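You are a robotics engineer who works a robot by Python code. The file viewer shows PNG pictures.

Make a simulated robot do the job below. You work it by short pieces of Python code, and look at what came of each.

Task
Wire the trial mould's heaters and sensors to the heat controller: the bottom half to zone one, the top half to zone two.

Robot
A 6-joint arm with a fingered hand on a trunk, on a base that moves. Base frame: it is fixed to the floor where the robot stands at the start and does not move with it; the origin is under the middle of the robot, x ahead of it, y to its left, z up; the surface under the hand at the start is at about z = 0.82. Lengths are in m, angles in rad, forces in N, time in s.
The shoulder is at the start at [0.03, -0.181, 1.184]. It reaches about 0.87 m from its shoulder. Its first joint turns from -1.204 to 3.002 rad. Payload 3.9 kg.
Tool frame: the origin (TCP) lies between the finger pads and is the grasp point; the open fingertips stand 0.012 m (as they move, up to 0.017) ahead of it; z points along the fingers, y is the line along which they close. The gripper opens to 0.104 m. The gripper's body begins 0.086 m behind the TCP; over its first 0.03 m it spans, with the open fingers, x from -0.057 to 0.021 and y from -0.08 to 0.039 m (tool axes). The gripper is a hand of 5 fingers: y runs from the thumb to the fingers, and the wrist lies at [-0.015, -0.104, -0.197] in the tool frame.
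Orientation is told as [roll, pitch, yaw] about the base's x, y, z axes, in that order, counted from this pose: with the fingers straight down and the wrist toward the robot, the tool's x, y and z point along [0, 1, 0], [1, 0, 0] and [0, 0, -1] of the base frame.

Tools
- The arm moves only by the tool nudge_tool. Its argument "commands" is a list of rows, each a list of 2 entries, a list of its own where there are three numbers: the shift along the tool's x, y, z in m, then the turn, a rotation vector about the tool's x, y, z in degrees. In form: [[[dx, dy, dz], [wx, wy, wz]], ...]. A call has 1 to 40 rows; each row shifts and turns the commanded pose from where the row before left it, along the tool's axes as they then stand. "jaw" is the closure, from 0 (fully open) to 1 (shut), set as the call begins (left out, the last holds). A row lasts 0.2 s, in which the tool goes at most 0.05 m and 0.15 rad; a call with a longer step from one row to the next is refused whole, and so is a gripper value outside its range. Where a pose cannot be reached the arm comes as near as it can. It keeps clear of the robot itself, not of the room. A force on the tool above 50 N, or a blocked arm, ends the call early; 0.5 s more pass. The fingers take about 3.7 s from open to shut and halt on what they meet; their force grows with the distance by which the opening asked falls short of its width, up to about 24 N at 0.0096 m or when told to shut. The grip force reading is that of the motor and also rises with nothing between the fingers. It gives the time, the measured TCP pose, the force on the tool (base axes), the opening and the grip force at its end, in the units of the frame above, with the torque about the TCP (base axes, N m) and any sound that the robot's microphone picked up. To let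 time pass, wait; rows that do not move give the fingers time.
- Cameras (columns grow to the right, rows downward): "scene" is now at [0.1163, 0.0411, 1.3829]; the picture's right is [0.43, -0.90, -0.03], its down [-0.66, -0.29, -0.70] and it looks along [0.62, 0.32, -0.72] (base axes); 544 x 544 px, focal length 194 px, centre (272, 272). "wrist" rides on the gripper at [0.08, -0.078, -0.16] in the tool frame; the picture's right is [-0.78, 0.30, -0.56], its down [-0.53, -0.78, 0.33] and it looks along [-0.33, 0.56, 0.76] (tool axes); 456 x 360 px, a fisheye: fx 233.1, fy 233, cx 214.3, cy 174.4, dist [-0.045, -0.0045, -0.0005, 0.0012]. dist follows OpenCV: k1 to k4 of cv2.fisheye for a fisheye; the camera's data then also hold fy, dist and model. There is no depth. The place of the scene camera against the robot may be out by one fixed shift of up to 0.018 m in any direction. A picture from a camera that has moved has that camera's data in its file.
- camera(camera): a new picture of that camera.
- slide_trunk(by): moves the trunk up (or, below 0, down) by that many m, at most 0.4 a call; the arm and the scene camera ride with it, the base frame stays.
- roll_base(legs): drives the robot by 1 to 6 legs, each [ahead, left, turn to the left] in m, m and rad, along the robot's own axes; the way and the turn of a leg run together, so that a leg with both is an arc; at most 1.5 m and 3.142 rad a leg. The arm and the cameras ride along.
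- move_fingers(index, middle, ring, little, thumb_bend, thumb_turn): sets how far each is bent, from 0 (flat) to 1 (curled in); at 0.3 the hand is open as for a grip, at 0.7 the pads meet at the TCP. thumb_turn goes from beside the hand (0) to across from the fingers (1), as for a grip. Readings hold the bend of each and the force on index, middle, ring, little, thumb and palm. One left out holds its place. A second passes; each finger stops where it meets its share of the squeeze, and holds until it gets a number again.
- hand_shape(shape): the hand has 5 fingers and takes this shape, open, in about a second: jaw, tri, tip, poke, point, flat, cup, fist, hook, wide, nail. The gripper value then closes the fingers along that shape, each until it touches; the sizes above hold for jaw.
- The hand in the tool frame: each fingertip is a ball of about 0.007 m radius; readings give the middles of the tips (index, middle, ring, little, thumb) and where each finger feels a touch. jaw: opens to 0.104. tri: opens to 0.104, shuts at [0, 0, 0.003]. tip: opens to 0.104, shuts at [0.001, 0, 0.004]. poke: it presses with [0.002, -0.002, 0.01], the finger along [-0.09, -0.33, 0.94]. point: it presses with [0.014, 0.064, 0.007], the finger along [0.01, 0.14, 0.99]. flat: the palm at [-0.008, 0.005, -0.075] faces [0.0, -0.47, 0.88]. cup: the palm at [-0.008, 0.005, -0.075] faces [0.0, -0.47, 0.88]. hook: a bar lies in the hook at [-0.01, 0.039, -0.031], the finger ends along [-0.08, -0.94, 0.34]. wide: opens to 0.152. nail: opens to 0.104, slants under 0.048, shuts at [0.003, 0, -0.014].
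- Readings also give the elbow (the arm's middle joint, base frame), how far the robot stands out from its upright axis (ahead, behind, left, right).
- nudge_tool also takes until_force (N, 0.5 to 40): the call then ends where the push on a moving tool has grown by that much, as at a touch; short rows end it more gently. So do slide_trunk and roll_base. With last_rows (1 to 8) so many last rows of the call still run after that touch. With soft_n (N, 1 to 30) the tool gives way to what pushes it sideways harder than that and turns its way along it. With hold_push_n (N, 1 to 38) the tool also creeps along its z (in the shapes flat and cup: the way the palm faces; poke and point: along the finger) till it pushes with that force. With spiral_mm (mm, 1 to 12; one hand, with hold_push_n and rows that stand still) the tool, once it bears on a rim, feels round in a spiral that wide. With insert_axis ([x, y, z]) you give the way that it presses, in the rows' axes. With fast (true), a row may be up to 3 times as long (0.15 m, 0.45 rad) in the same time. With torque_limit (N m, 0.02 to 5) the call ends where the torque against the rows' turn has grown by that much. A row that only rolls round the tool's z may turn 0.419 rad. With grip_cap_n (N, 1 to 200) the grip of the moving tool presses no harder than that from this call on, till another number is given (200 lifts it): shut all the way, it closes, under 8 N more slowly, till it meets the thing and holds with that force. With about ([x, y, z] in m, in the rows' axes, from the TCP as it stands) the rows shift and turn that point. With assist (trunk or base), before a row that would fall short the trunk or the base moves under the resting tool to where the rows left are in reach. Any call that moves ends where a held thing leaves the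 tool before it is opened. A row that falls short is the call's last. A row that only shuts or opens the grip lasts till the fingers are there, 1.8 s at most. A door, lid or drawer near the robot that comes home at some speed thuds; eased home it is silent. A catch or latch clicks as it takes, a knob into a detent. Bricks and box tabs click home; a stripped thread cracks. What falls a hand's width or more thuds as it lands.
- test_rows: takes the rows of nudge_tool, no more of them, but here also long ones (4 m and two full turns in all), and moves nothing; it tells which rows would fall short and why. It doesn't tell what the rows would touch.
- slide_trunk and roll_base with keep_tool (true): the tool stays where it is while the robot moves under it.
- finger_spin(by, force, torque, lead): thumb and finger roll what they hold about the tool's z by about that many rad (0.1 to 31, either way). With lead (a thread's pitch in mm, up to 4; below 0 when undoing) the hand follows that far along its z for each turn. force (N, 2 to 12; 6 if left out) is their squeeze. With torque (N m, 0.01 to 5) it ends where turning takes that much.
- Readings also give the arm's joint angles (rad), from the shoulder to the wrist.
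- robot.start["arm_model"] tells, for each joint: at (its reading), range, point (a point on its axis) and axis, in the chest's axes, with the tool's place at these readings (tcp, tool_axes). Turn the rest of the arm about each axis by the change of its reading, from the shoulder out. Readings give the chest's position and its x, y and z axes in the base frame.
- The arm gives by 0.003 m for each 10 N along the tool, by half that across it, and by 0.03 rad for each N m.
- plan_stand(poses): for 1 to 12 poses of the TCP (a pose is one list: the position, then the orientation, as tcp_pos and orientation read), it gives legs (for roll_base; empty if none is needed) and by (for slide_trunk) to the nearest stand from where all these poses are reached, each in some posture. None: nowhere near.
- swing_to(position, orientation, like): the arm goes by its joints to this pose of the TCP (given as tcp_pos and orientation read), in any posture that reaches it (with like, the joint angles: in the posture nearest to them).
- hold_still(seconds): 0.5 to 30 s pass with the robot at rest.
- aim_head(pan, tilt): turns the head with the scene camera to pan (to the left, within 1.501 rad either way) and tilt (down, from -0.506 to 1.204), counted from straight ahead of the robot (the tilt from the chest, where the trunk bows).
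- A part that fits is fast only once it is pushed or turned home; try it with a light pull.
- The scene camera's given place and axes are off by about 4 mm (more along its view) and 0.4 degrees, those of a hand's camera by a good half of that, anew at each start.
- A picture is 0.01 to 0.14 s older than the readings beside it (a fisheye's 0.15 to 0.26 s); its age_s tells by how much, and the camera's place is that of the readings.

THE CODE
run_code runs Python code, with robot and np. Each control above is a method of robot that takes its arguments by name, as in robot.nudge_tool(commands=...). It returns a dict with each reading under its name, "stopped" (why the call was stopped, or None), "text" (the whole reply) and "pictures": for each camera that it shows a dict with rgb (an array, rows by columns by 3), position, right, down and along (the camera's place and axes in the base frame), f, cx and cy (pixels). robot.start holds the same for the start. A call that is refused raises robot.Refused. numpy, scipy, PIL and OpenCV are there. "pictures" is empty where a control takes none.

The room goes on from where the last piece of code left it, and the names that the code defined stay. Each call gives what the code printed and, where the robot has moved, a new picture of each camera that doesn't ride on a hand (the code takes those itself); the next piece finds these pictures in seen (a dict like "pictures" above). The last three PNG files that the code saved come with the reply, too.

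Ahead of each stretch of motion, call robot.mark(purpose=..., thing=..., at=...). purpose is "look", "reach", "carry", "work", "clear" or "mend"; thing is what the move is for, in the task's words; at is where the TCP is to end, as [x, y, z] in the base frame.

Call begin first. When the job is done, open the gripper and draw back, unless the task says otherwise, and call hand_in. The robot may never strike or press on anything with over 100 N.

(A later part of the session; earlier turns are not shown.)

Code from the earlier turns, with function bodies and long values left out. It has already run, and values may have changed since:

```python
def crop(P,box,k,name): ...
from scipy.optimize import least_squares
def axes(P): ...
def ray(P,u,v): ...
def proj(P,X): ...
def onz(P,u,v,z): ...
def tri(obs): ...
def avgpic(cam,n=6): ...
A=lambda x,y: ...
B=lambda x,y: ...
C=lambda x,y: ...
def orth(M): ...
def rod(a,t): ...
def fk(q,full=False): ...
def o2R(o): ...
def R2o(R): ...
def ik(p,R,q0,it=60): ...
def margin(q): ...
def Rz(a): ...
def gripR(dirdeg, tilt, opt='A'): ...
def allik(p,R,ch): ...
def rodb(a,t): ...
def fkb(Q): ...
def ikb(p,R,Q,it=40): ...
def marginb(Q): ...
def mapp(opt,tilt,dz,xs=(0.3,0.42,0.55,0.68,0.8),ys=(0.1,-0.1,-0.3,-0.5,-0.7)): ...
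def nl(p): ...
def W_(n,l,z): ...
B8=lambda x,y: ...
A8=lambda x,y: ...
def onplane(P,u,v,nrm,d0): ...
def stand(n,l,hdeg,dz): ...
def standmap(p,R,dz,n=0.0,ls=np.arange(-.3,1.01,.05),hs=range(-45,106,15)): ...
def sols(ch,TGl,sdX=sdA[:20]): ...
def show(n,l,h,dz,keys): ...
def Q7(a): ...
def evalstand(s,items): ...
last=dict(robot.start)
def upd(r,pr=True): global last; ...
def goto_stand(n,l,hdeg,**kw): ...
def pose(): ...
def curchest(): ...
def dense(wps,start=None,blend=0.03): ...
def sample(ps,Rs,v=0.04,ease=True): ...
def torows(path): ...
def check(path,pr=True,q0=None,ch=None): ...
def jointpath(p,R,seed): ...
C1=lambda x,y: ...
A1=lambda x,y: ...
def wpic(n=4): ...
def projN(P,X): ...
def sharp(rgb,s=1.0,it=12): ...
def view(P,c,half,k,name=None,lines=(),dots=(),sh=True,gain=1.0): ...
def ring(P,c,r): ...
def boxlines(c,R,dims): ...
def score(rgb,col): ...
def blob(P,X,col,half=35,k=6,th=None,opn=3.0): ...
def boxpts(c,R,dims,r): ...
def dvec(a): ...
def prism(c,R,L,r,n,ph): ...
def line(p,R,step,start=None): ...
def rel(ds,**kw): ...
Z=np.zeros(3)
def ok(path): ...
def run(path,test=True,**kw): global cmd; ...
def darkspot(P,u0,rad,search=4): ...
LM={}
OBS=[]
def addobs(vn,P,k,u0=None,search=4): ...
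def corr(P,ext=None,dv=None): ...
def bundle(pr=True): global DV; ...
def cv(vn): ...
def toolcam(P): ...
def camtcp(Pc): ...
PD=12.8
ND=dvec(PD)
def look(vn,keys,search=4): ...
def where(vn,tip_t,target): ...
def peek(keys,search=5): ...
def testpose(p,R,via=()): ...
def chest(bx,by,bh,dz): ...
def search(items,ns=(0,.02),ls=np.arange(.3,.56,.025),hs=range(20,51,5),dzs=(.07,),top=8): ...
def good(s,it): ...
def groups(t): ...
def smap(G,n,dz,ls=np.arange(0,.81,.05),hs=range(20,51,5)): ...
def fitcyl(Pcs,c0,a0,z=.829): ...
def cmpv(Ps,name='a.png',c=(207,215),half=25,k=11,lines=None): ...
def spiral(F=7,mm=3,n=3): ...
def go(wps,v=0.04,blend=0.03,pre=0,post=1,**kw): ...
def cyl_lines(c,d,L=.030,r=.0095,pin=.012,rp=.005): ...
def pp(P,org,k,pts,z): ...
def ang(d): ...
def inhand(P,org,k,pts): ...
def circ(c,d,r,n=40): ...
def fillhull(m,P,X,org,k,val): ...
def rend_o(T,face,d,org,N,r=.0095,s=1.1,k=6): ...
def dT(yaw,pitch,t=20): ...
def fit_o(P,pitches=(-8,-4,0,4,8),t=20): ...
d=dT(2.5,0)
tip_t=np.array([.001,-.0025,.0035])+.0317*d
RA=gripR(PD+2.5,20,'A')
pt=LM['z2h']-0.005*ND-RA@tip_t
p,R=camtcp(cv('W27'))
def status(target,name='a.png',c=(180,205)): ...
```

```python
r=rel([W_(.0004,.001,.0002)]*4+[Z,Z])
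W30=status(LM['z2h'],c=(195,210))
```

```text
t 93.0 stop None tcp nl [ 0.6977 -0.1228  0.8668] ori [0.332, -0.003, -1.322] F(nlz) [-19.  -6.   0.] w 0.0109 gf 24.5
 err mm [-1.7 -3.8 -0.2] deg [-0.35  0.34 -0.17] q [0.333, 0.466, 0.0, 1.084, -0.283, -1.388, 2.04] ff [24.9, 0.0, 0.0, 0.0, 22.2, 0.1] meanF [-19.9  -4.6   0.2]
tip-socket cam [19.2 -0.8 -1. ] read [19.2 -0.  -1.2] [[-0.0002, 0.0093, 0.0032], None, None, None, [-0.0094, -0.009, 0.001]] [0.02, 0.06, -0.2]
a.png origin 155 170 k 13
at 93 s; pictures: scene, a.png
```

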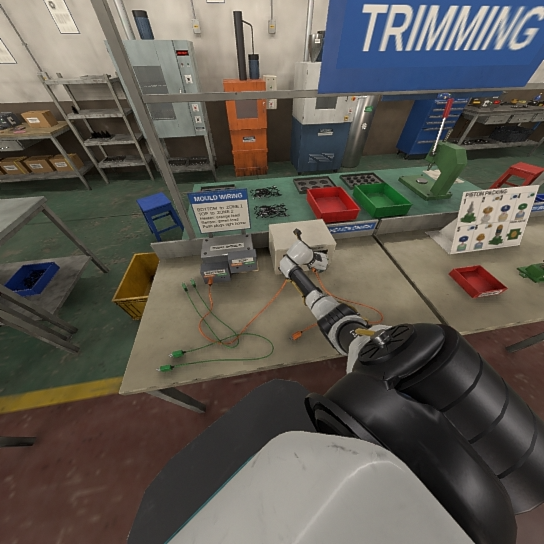

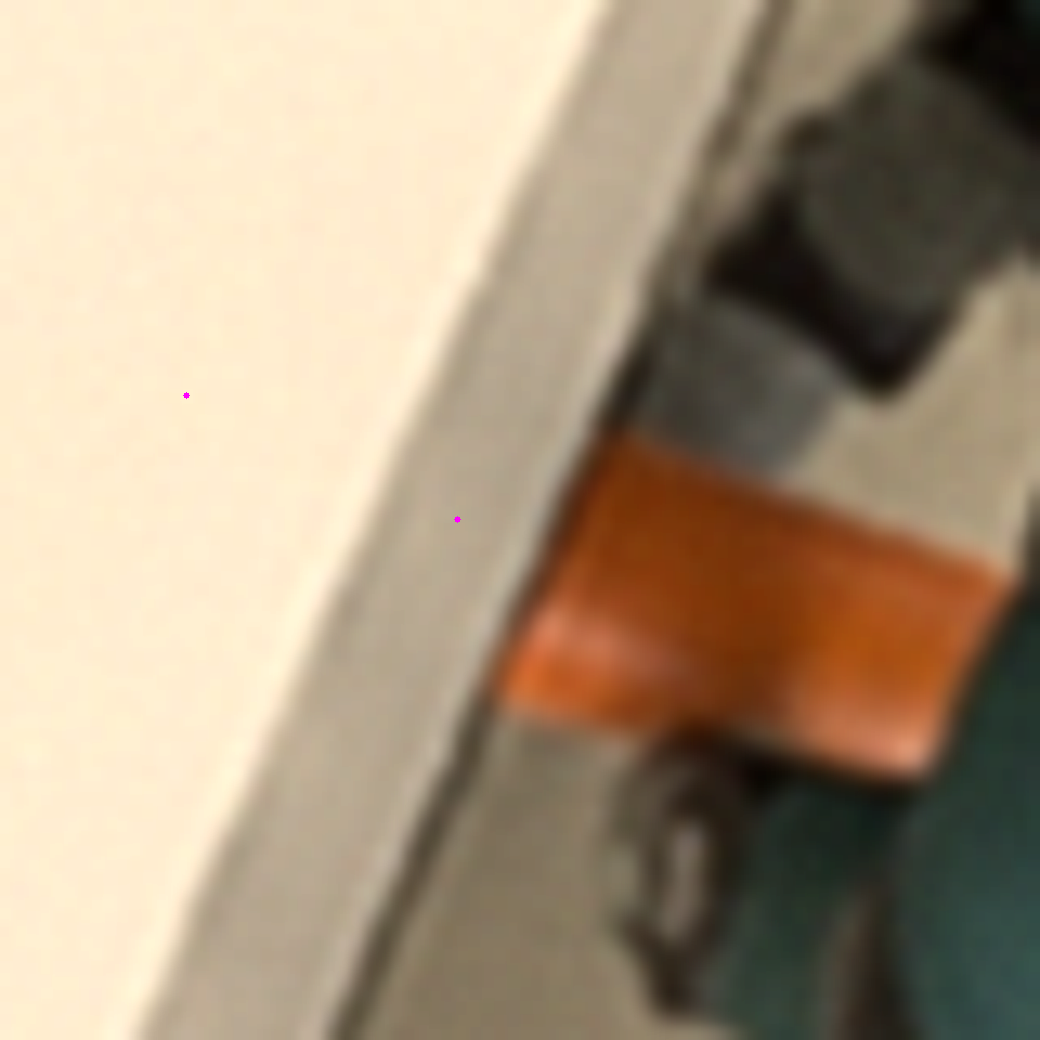

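```python
r=rel([W_(-.003,-.0012,0)]*3)
r=rel([Z,Z],jaw=0.73)
W31=status(LM['z2h'],'b.png',c=(195,210))
```

```text
t 94.0 stop None tcp nl [ 0.6971 -0.1225  0.8678] ori [0.345, 0.002, -1.315] F(nlz) [-4.5 -1.8  0.1] w 0.0112 gf 23.9
 err mm [8.3 3.9 1. ] deg [ 0.3  -0.74  0.4 ] q [0.297, 0.476, 0.0, 1.138, -0.267, -1.395, 2.051] ff [24.5, 0.0, 0.0, 0.1, 23.0, 0.0] 
t 96.0 stop None tcp nl [ 0.6969 -0.1224  0.8679] ori [0.345, 0.004, -1.315] F(nlz) [-0.4  0.6  0.9] w 0.0302 gf 0.2
 err mm [-0.2  0.1  0.1] deg [0.11 0.   0.  ] q [0.295, 0.478, 0.0, 1.141, -0.265, -1.396, 2.049] ff [0.1, 0.1, 0.0, 0.0, 0.0, 0.0] meanF [-0.6 -0.3  0.2]
tip-socket cam [17.6 -0.1 -0.1] read [18.4  0.6  0.3] [[0.0, 0.0093, 0.0032], None, None, None, [-0.0069, -0.0088, 0.0018]] [0.0, -0.02, 0.01]
b.png origin 155 170 k 13
at 96 s; pictures: scene, b.png
```

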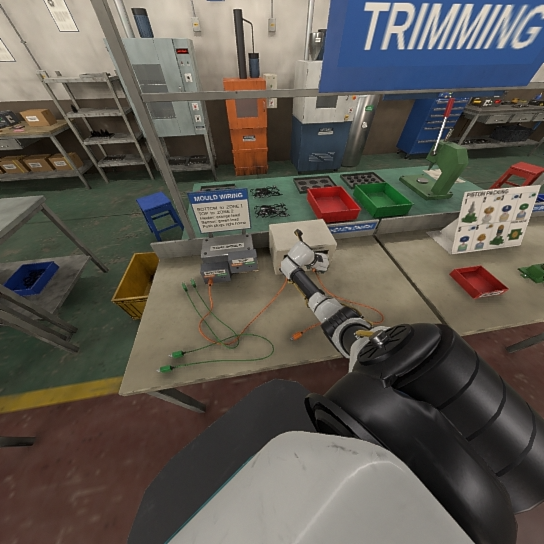

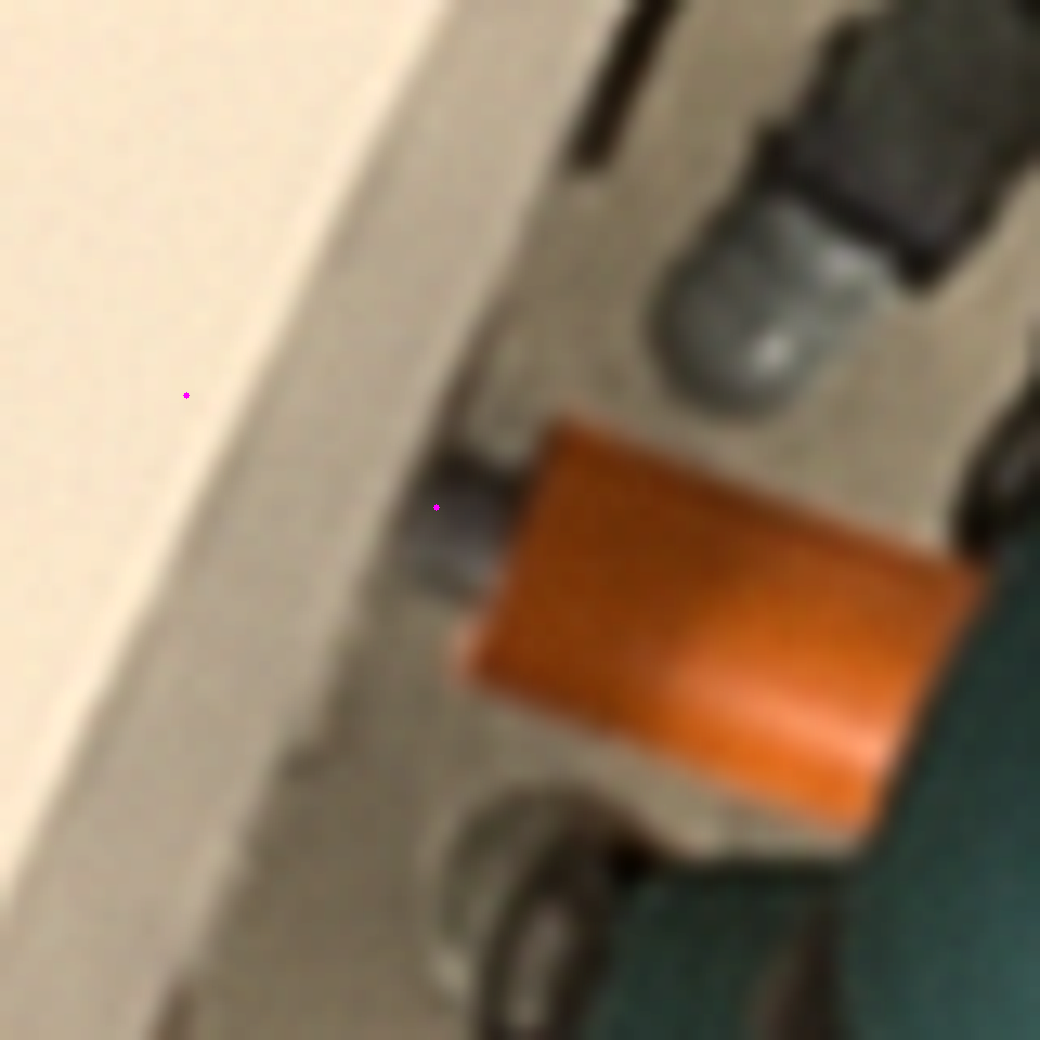

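```python
r=rel([-.010*ND,-.018*ND+[0,0,-.001],-.010*ND+[0,0,-.001]])
r=rel([Z,Z],jaw=0.925)
W32=status(LM['z2h'],'b.png',c=(185,208)); print(last['fingertips'])
```

```text
t 97.2 stop None tcp nl [ 0.6604 -0.1215  0.8663] ori [0.345, 0.004, -1.315] F(nlz) [-0.1  0.6  0.2] w 0.0302 gf 0.0
 err mm [1.5 0.4 0.4] deg [0. 0. 0.] q [0.15, 0.494, 0.0, 1.332, -0.234, -1.471, 2.091] ff [0.0, 0.1, 0.1, 0.0, 0.0, 0.0] 
t 98.8 stop None tcp nl [ 0.6604 -0.122   0.8665] ori [0.345, 0.004, -1.315] F(nlz) [-0.8  0.6 -0.1] w 0.0052 gf 0.1
 err mm [-0.  -0.5  0.2] deg [0. 0. 0.] q [0.15, 0.496, 0.0, 1.332, -0.23, -1.471, 2.091] ff [0.0, 0.0, 0.1, 0.0, 0.0, 0.0] meanF [-0.1 -0.1 -0. ]
tip-socket cam [-19.7   0.4  -1.2] read [-18.2   1.   -1.1] [[0.0, 0.0093, 0.0032], None, None, None, [-0.0069, -0.0088, 0.0018]] [-0.03, 0.04, 0.02]
b.png origin 145 168 k 13
[[0.0011, 0.0108, 0.0042], [-0.0095, -0.0044, -0.0489], [-0.0245, -0.0073, -0.0551], [-0.0358, -0.0079, -0.0615], [0.0, -0.0117, 0.003]]
at 99 s; pictures: scene, b.png
```

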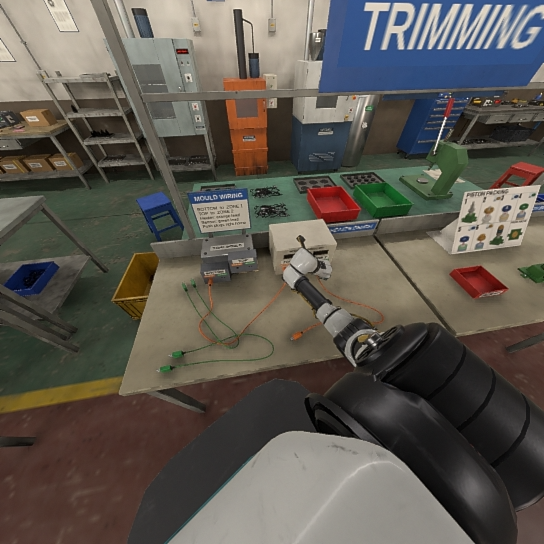

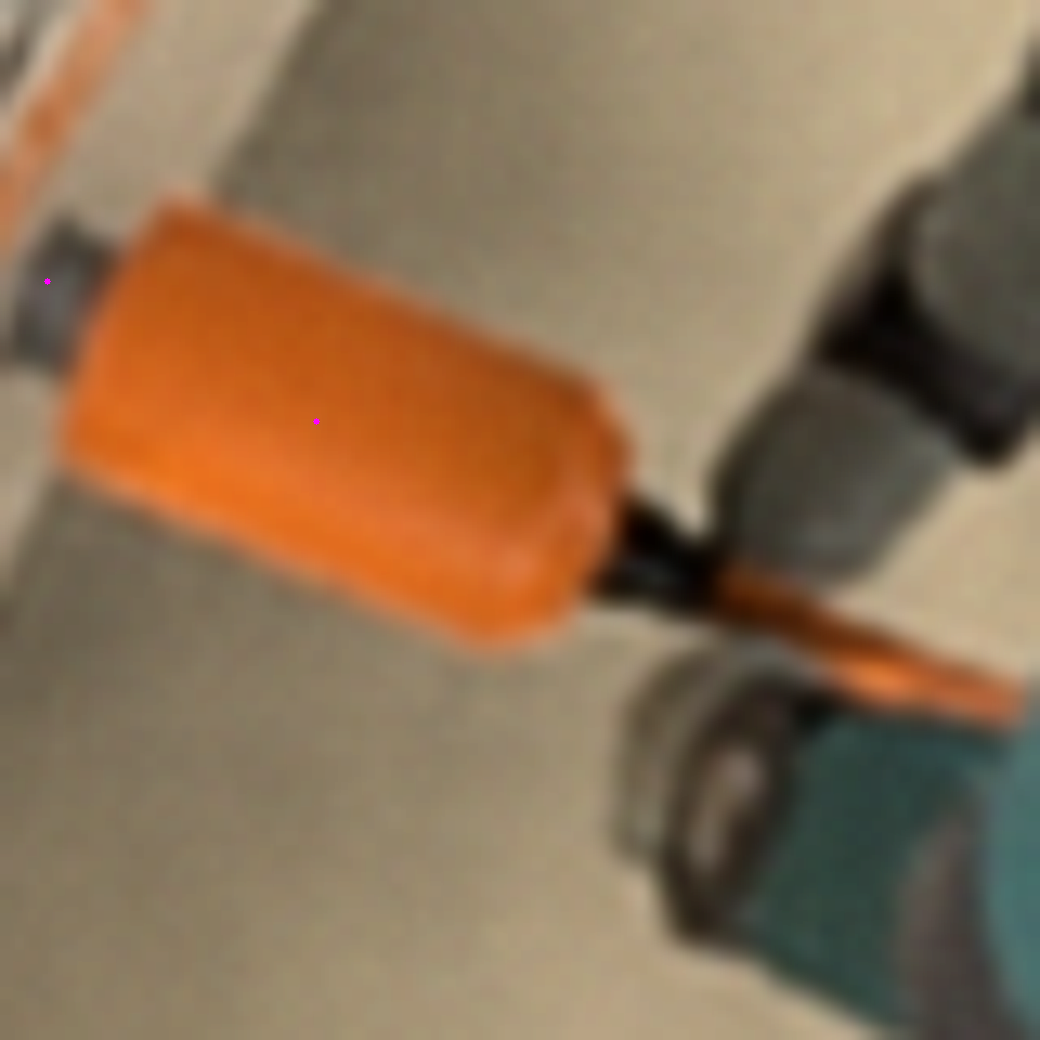

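```python
r=rel([.003*ND+[0,0,.0004]]*2+[.002*ND]*6+[.0013*ND]*4+[Z,Z],until_force=28)
W33=status(LM['z2h'],'b.png',c=(190,210)); print(last['fingertips'])
```

```text
t 102.1 stop None tcp nl [ 0.6779 -0.1234  0.8655] ori [0.335, 0.002, -1.313] F(nlz) [-12.    0.4   0.3] w 0.0113 gf 8.7
 err mm [-5.6 -1.1 -1.8] deg [-0.13  0.57  0.12] q [0.236, 0.483, 0.0, 1.215, -0.248, -1.428, 2.061] ff [6.1, 0.1, 0.1, 0.0, 11.8, 0.0] meanF [-11.1   1.   -0. ]
tip-socket cam [-1.6 -0.8 -3.5] read [-0.6 -0.3 -2.4] [[0.0004, 0.0066, 0.0032], None, None, None, [-0.0025, -0.0101, 0.0026]] [0.0, 0.04, 0.06]
b.png origin 150 170 k 13
[[0.0015, 0.0126, 0.0042], [-0.0079, -0.0022, -0.0589], [-0.0254, -0.0046, -0.0652], [-0.037, -0.0046, -0.0699], [-0.0051, -0.0138, 0.0027]]
at 102 s; pictures: scene, b.png
```

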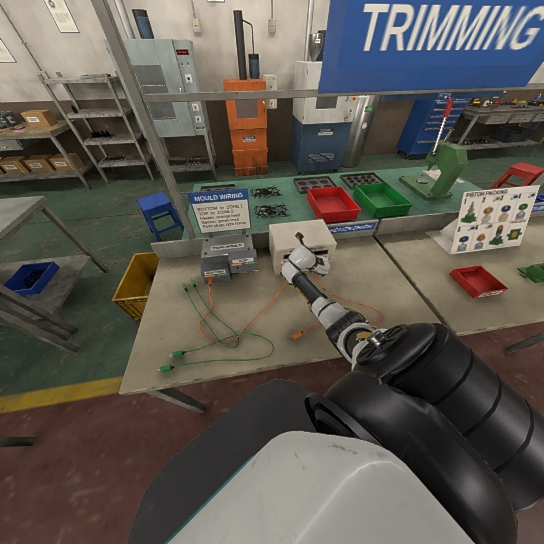

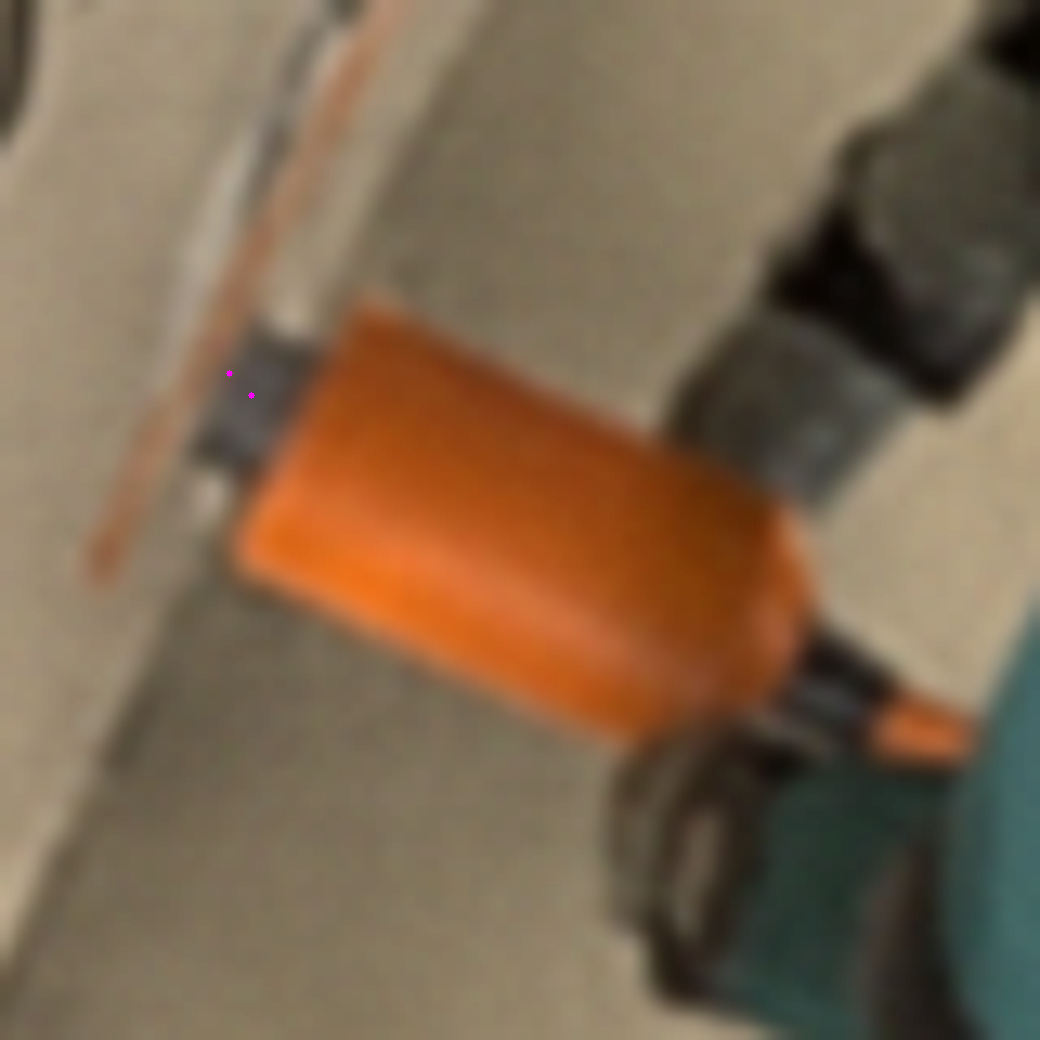

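```python
robot.mark(purpose='mend',thing='push the orange heater plug home in zone two',at=(LM['z2h']-.04*ND+[0,0,.003]).tolist())
r=rel([-.007*ND,-.008*ND,-.005*ND+W_(0,.0012,0)])
r=rel([Z,Z],jaw=1.0)
W34=status(LM['z2h'],'b.png',c=(185,208)); print(last['fingertips'])
```

```text
t 103.3 stop None tcp nl [ 0.6645 -0.121   0.8661] ori [0.349, 0.003, -1.309] F(nlz) [2.8 0.2 0.4] w 0.0105 gf 6.5
 err mm [6.6 1.  0.6] deg [ 0.08 -0.8   0.23] q [0.164, 0.49, 0.0, 1.312, -0.239, -1.459, 2.087] ff [2.5, 0.0, 0.1, 0.0, 2.2, 0.1] 
t 104.2 stop None tcp nl [ 0.6647 -0.1218  0.866 ] ori [0.346, 0.001, -1.313] F(nlz) [ 2.3 -0.6 -0.9] w 0.0065 gf 23.9
 err mm [ 0.2 -0.9 -0.1] deg [-0.12  0.17 -0.23] q [0.164, 0.49, 0.0, 1.311, -0.239, -1.459, 2.087] ff [10.9, 0.0, 0.0, 0.1, 9.5, 0.0] meanF [2.5 0.1 0. ]
tip-socket cam [-15.9   1.2  -2.8] read [-13.8   1.2  -1.5] [[0.0032, 0.0035, 0.0008], None, None, None, [0.0033, -0.0029, -0.0006]] [-0.01, 0.0, -0.03]
b.png origin 145 168 k 13
[[0.0013, 0.0074, 0.0028], [-0.0072, -0.0021, -0.0598], [-0.0254, -0.0035, -0.0645], [-0.037, -0.0046, -0.0699], [0.0017, -0.0088, 0.0009]]
at 104 s; pictures: scene, b.png
```

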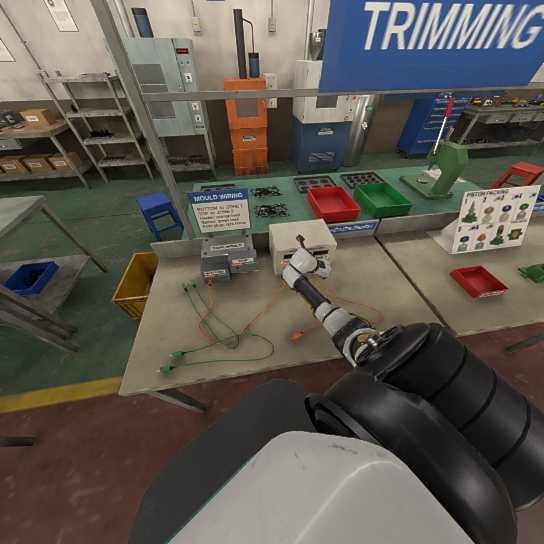

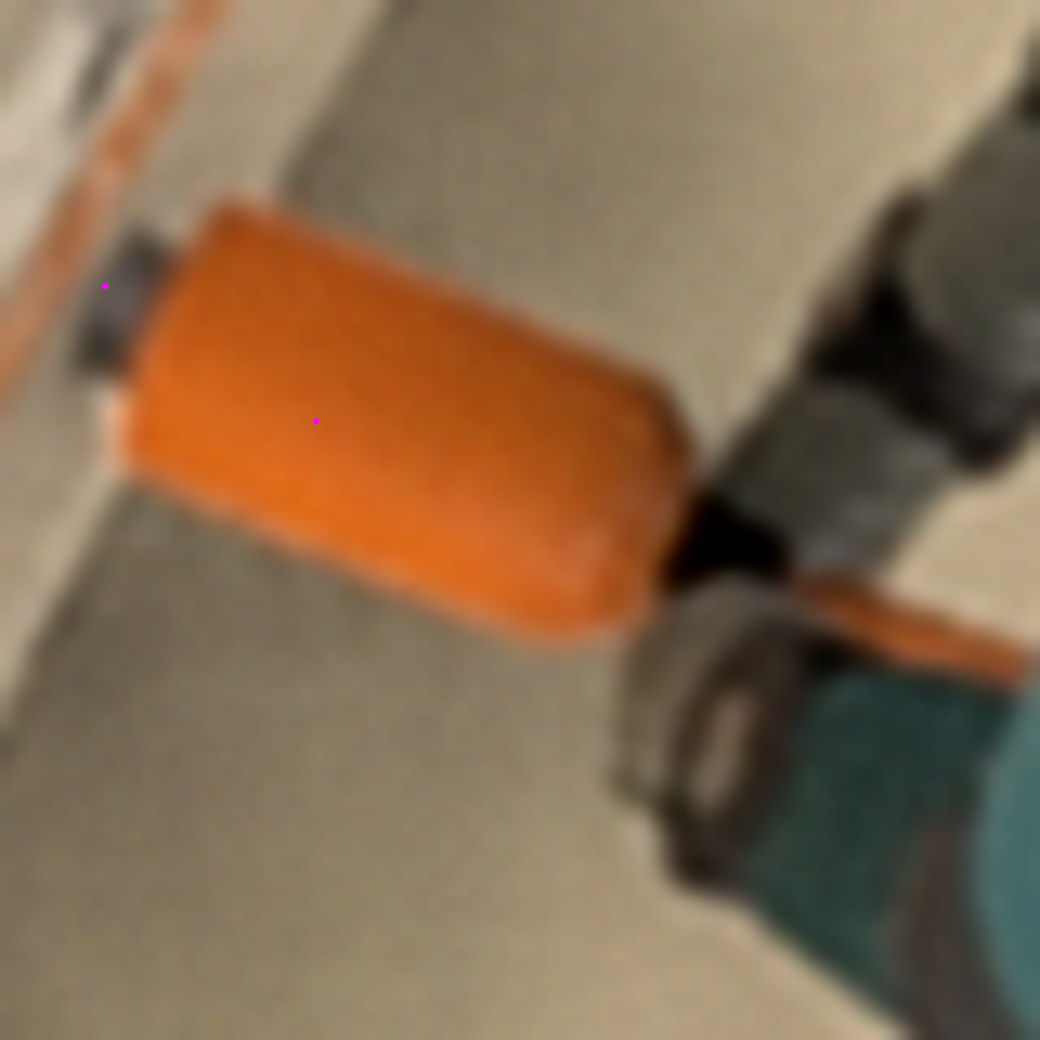

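```python
r=rel([.002*ND+[0,0,.0005]]*4+[.002*ND]*4+[.0013*ND]*5+[Z,Z],until_force=32)
W35=status(LM['z2h'],'b.png',c=(190,210)); print(last['fingertips'])
```

```text
t 107.4 stop None tcp nl [ 0.6712 -0.1231  0.86  ] ori [0.323, 0.003, -1.326] F(nlz) [-26.7   2.1  -9.9] w 0.0029 gf 23.8
 err mm [-16.  -1.  -8.] deg [ 0.09  1.32 -0.74] q [0.234, 0.475, 0.0, 1.203, -0.251, -1.435, 2.066] ff [36.1, 0.0, 0.1, 0.0, 0.0, 0.0] meanF [-27.2   2.1  -9.1]
tip-socket cam [-8.4 -0.4 -9.2] read [-7.4 -0.5 -8.3] [[0.0028, 0.004, -0.0008], None, None, None, None] [-0.01, -0.05, -0.23]
b.png origin 150 170 k 13
[[0.0018, 0.0038, 0.0035], [-0.0072, -0.0021, -0.0598], [-0.0245, -0.0039, -0.0658], [-0.0376, -0.0046, -0.0714], [-0.0046, -0.0016, -0.0003]]
at 107 s; pictures: scene, b.png
```

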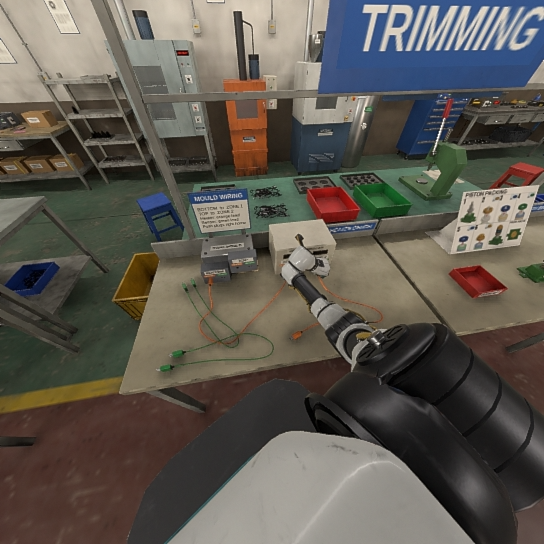

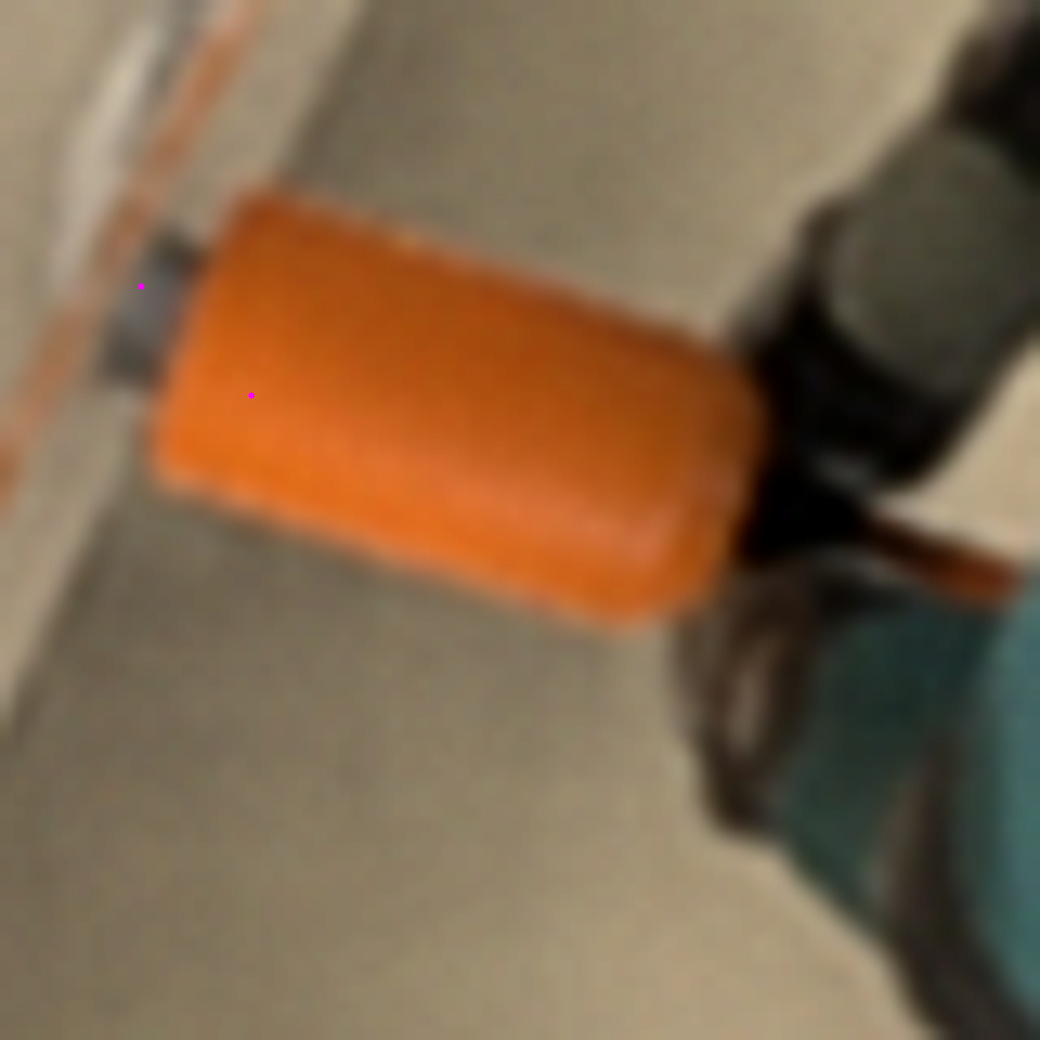

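```python
r=rel([-.006*ND+[0,0,-.001]]*3)
r=rel([Z,Z],jaw=0.73)
W36=status(LM['z2h'],'a.png',c=(185,208))
RA=gripR(PD,20,'A'); pg=LM['z2h']-(.006+.025)*ND-RA@np.array([.0008,-.001,.0035]); print(nl(pg))
go([(pg,RA)],v=.006)
W37=status(LM['z2h'],'b.png',c=(190,210))
```

```text
t 108.3 stop None tcp nl [ 0.6692 -0.1216  0.8606] ori [0.34, 0.001, -1.316] F(nlz) [ 1.7 -3.1 -2.5] w 0.002 gf 23.6
 err mm [16.   1.3  3.6] deg [-0.1  -0.98  0.57] q [0.183, 0.482, 0.0, 1.278, -0.248, -1.449, 2.086] ff [0.0, 0.0, 0.0, 0.0, 0.0, 0.0] 
t 109.7 stop None tcp nl [ 0.6664 -0.1219  0.8662] ori [0.347, 0.002, -1.312] F(nlz) [-0.5  0.   0.2] w 0.0273 gf 0.0
 err mm [-2.8 -0.4  5.6] deg [ 0.07 -0.4   0.23] q [0.178, 0.489, 0.0, 1.292, -0.243, -1.45, 2.084] ff [0.0, 0.0, 0.0, 0.0, 0.0, 0.1] meanF [ 0.4 -0.2 -1.9]
tip-socket cam [-12.7   1.7  -2.9] read [-12.1   1.2  -1.3] [[0.0028, 0.004, -0.0008], None, None, None, None] [0.01, 0.01, 0.0]
a.png origin 145 168 k 13
[ 0.6793 -0.1218  0.8675]
rows 4 worst e 0.0001 margin 0.56 maxdq 0.03 end q [ 0.25  0.47  1.2  -0.27 -1.44  2.09]
t 110.7 stop None tcp nl [ 0.6788 -0.1207  0.8669] ori [0.342, 0.004, -1.341] F(nlz) [ 0.1 -0.2  0.1] w 0.0273 gf 0.0
 err mm [-0.5  1.1 -0.6] deg [0.23 0.4  0.37] q [0.243, 0.476, 0.0, 1.216, -0.258, -1.449, 2.086] ff [0.0, 0.1, 0.0, 0.0, 0.0, 0.1] 
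tip-socket cam [ 0.  -0.5 -1.1] read [ 0.3  1.4 -0.8] [[0.0028, 0.004, -0.0008], None, None, None, None] [-0.03, 0.02, 0.0]
b.png origin 150 170 k 13
at 111 s; pictures: scene, a.png, b.png
```

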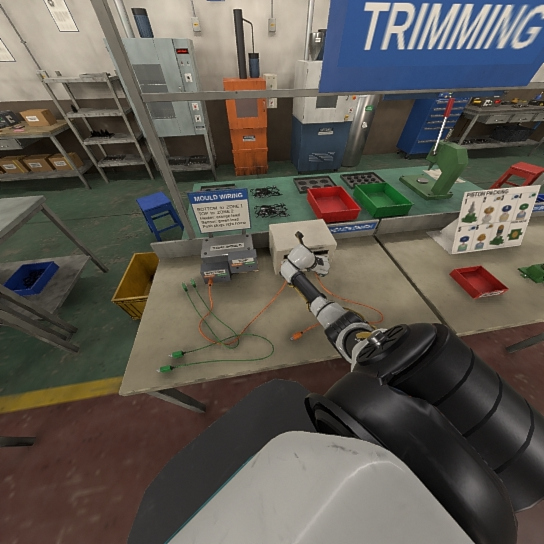

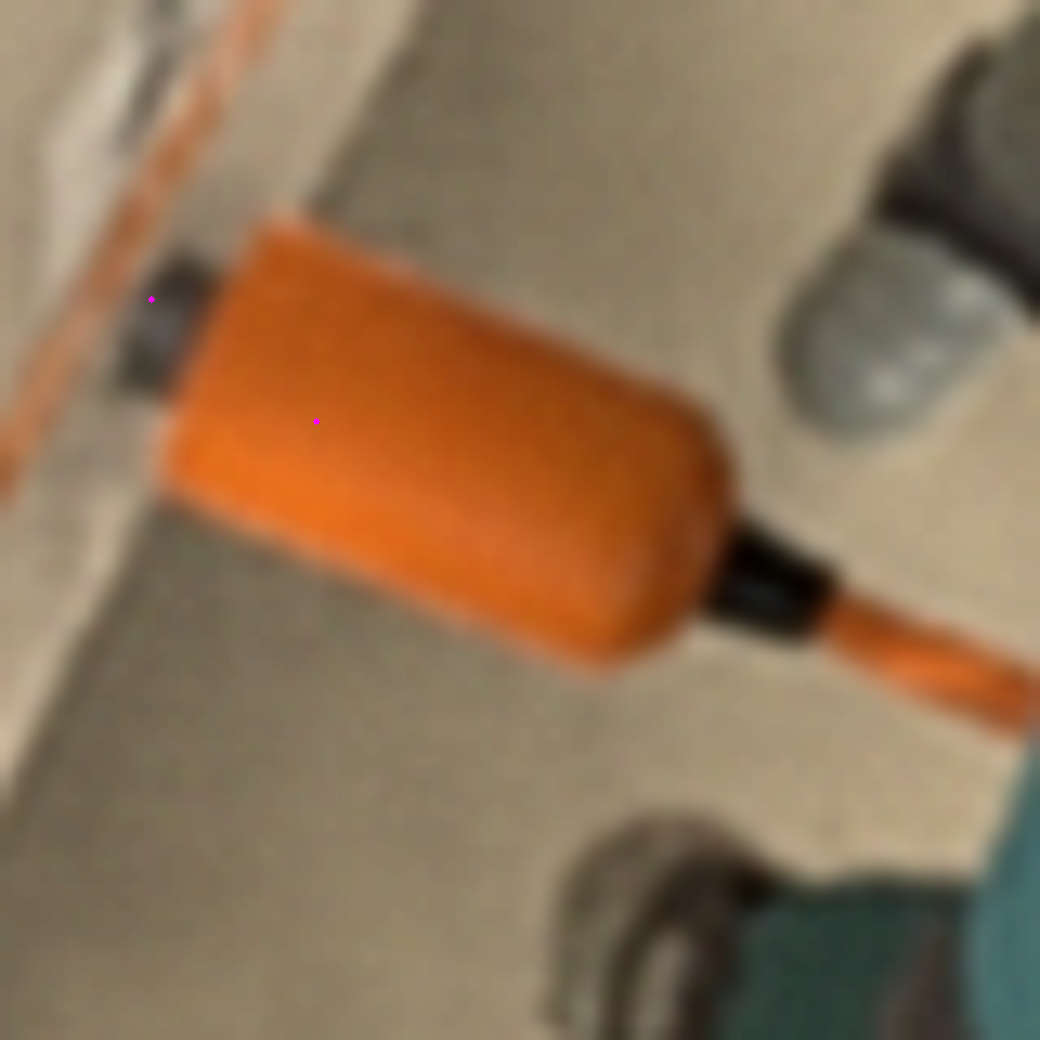

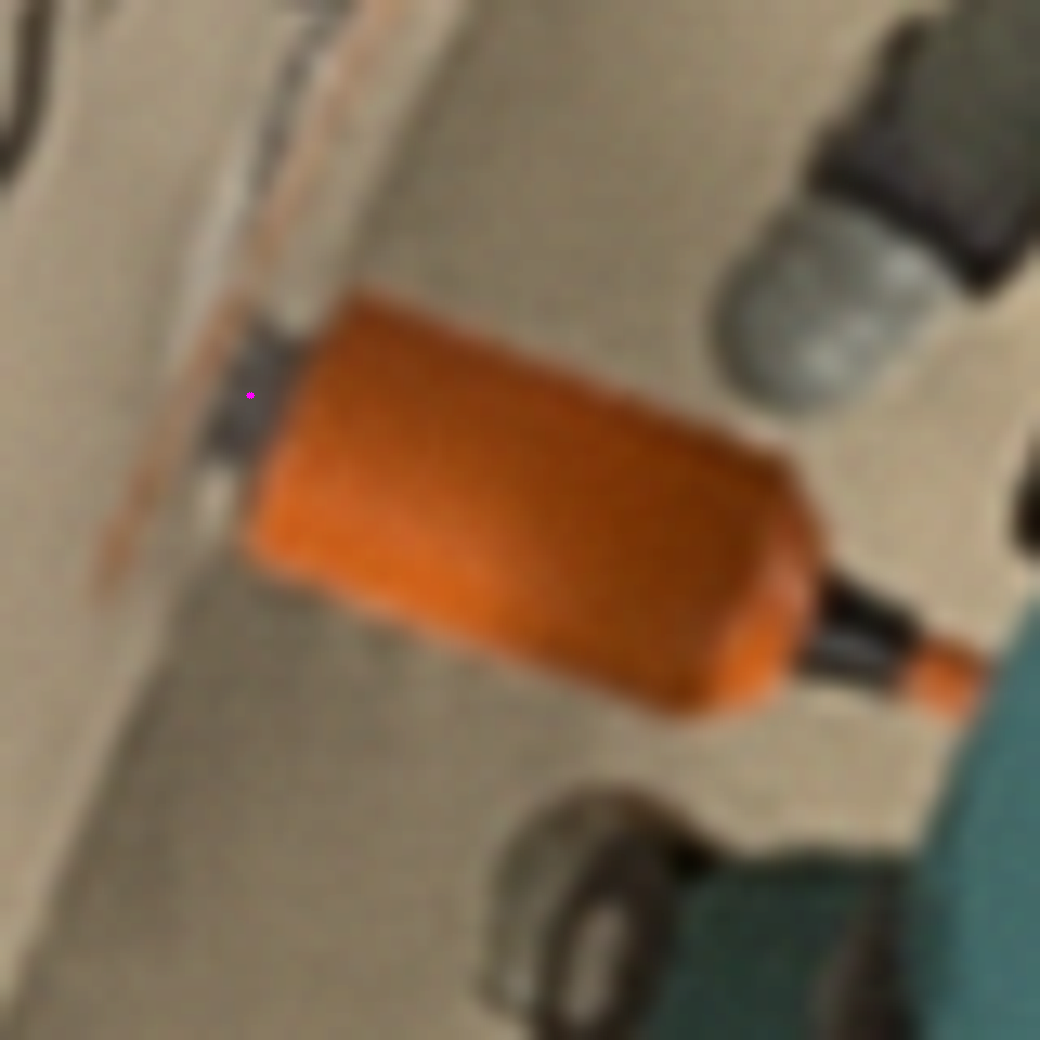

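```python
def mom(target):
    F=nl(np.array(last['mean force'])); M=nl(np.array(last['ft_torque'])); rr=nl(pose()[0]-target-.004*ND)
    Mp=M+np.cross(rr,F); print('  M about pin (n,l,z)',np.round(Mp,2),'lever',np.round(rr[0],3)); return F,Mp,rr
r=rel([W_(.0012,0,.0005),Z,Z],jaw=1.0)
r=rel([W_(.002,.0012,.0008)]*2+[W_(.002,.0007,.00025)]*4+[Z,Z],until_force=26)
mom(LM['z2h']); W38=status(LM['z2h'],'b.png',c=(190,210))
```

```text
t 112.5 stop None tcp nl [ 0.6801 -0.1205  0.8675] ori [0.347, 0.005, -1.345] F(nlz) [-1.7 -0.2 -0.2] w 0.0114 gf 16.0
 err mm [0.1 0.2 0.1] deg [ 0.06 -0.29 -0.23] q [0.248, 0.475, 0.0, 1.211, -0.262, -1.447, 2.087] ff [12.4, 0.0, 0.0, 0.0, 11.7, 0.1] meanF [-0.4 -0.4 -0.1]
t 114.5 stop None tcp nl [ 0.6853 -0.1185  0.8679] ori [0.337, 0.0, -1.354] F(nlz) [-17.4  -3.2  -2.8] w 0.0114 gf 24.0
 err mm [-6.8 -3.3 -2.2] deg [-0.28  0.58 -0.51] q [0.291, 0.463, 0.0, 1.154, -0.279, -1.44, 2.079] ff [25.6, 0.1, 0.1, 0.0, 21.4, 0.0] meanF [-17.6  -3.1  -2.9]
  M about pin (n,l,z) [ 0.01 -0.09  0.01] lever -0.031
tip-socket cam [ 5.8  1.6 -0.4] read [6.8 3.1 0.1] [[0.0007, 0.0105, 0.0027], None, None, None, [-0.003, -0.0072, 0.0008]] [-0.01, 0.06, -0.13]
b.png origin 150 170 k 13
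at 115 s; pictures: scene, b.png
```

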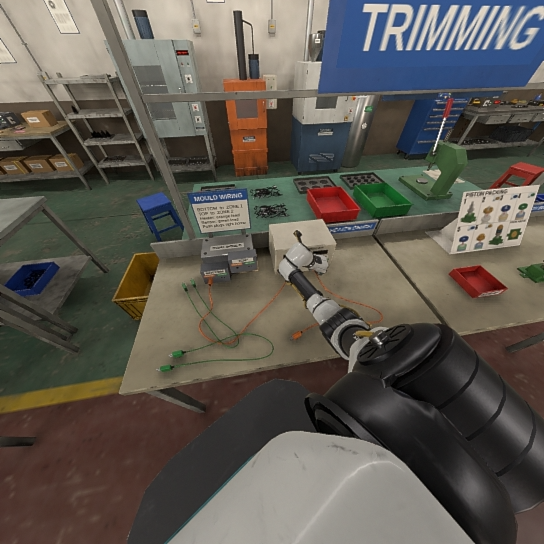

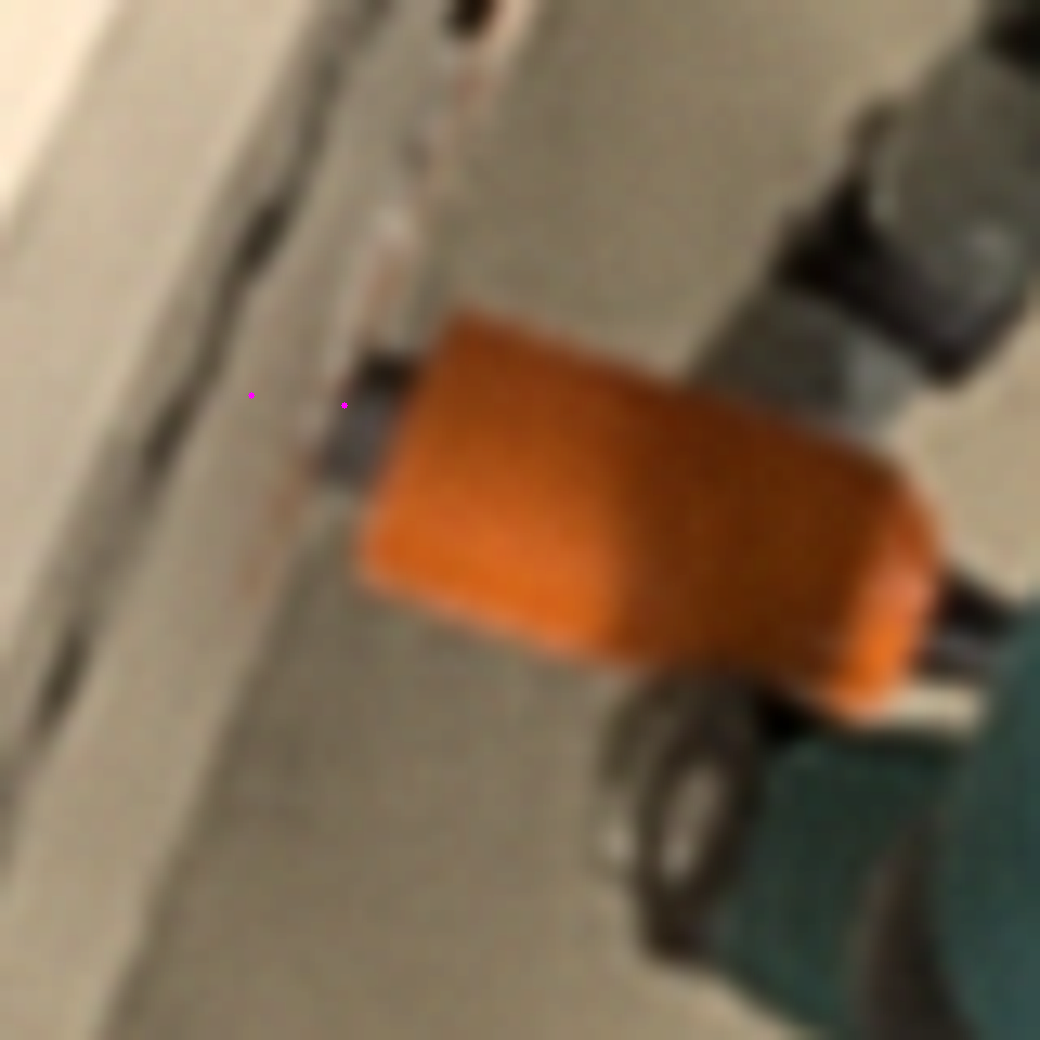

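```python
r=rel([W_(.002,.0005,-.0008)]*2+[W_(.002,.0006,.0001)]*2+[Z,Z])
mom(LM['z2h']); W39=status(LM['z2h'],'b.png',c=(190,210))
```

```text
t 115.8 stop None tcp nl [ 0.6935 -0.1168  0.8646] ori [0.336, -0.002, -1.356] F(nlz) [-14.5  -4.7  -4.3] w 0.0113 gf 24.5
 err mm [ 0.2 -0.5 -1.9] deg [-0.11  0.06 -0.11] q [0.328, 0.452, 0.0, 1.1, -0.297, -1.419, 2.077] ff [26.3, 0.0, 0.0, 0.1, 19.2, 0.0] meanF [-15.1  -6.4  -4.1]
 !! heard: snap
  M about pin (n,l,z) [-0.02 -0.08 -0.01] lever -0.023
tip-socket cam [14.3  3.9 -2.4] read [15.   4.8 -3.3] [[0.0002, 0.012, 0.0032], None, None, None, [-0.0046, -0.0063, 0.0005]] [-0.01, 0.01, -0.22]
b.png origin 150 170 k 13
at 116 s; pictures: scene, b.png
```

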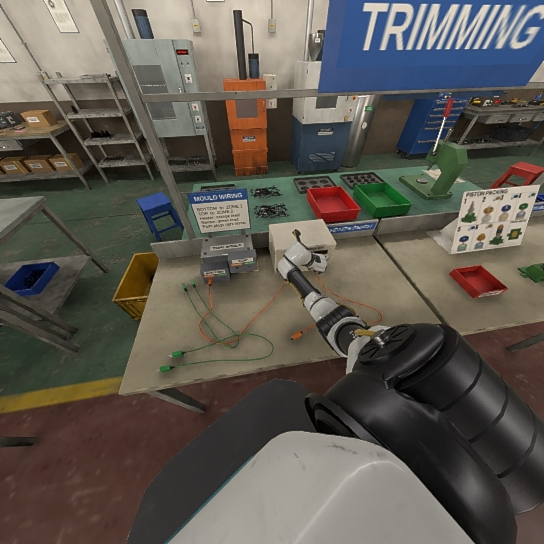

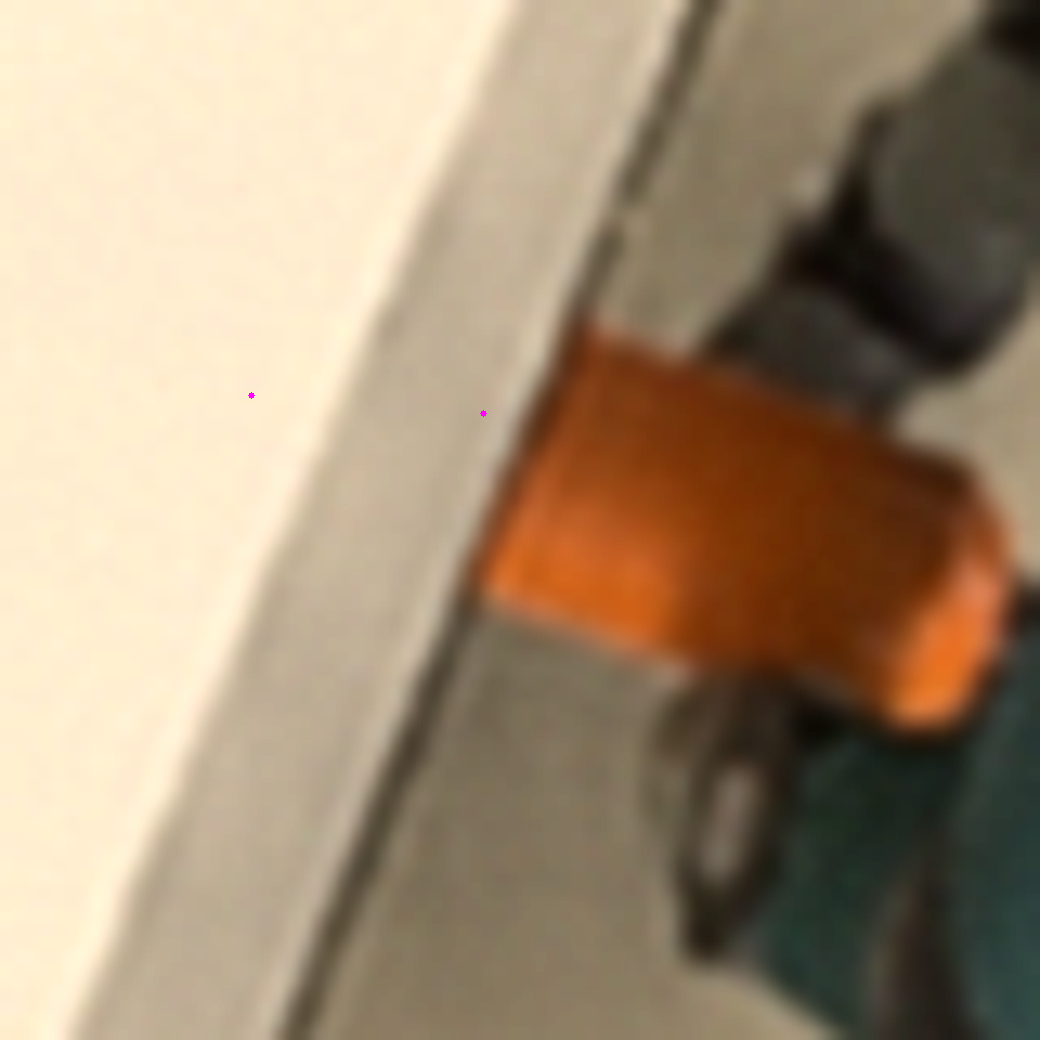

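```python
robot.mark(purpose='work',thing='light pull on the orange heater plug in zone two',at=(LM['z2h']-.022*ND).tolist())
r=rel([W_(-.003,-.002,-.0006)]*3+[W_(-.0015,-.0003,0)]*2+[Z,Z])
W40=status(LM['z2h'],'b.png',c=(190,210))
```

```text
t 117.3 stop None tcp nl [ 0.6931 -0.1202  0.8665] ori [0.348, 0.004, -1.344] F(nlz) [ 0.4  2.1 -2.6] w 0.0105 gf 23.8
 err mm [11.6  3.2  3.7] deg [ 0.33 -0.69  0.69] q [0.286, 0.468, 0.0, 1.155, -0.276, -1.419, 2.084] ff [22.0, 0.1, 0.0, 0.0, 21.8, 0.0] meanF [ 0.9  1.2 -1.8]
tip-socket cam [13.   1.  -2.6] read [14.6  1.8 -1. ] [[0.0017, 0.0104, 0.0032], None, None, None, [-0.004, -0.0068, 0.001]] [0.01, 0.0, -0.05]
b.png origin 150 170 k 13
at 117 s; pictures: scene, b.png
```

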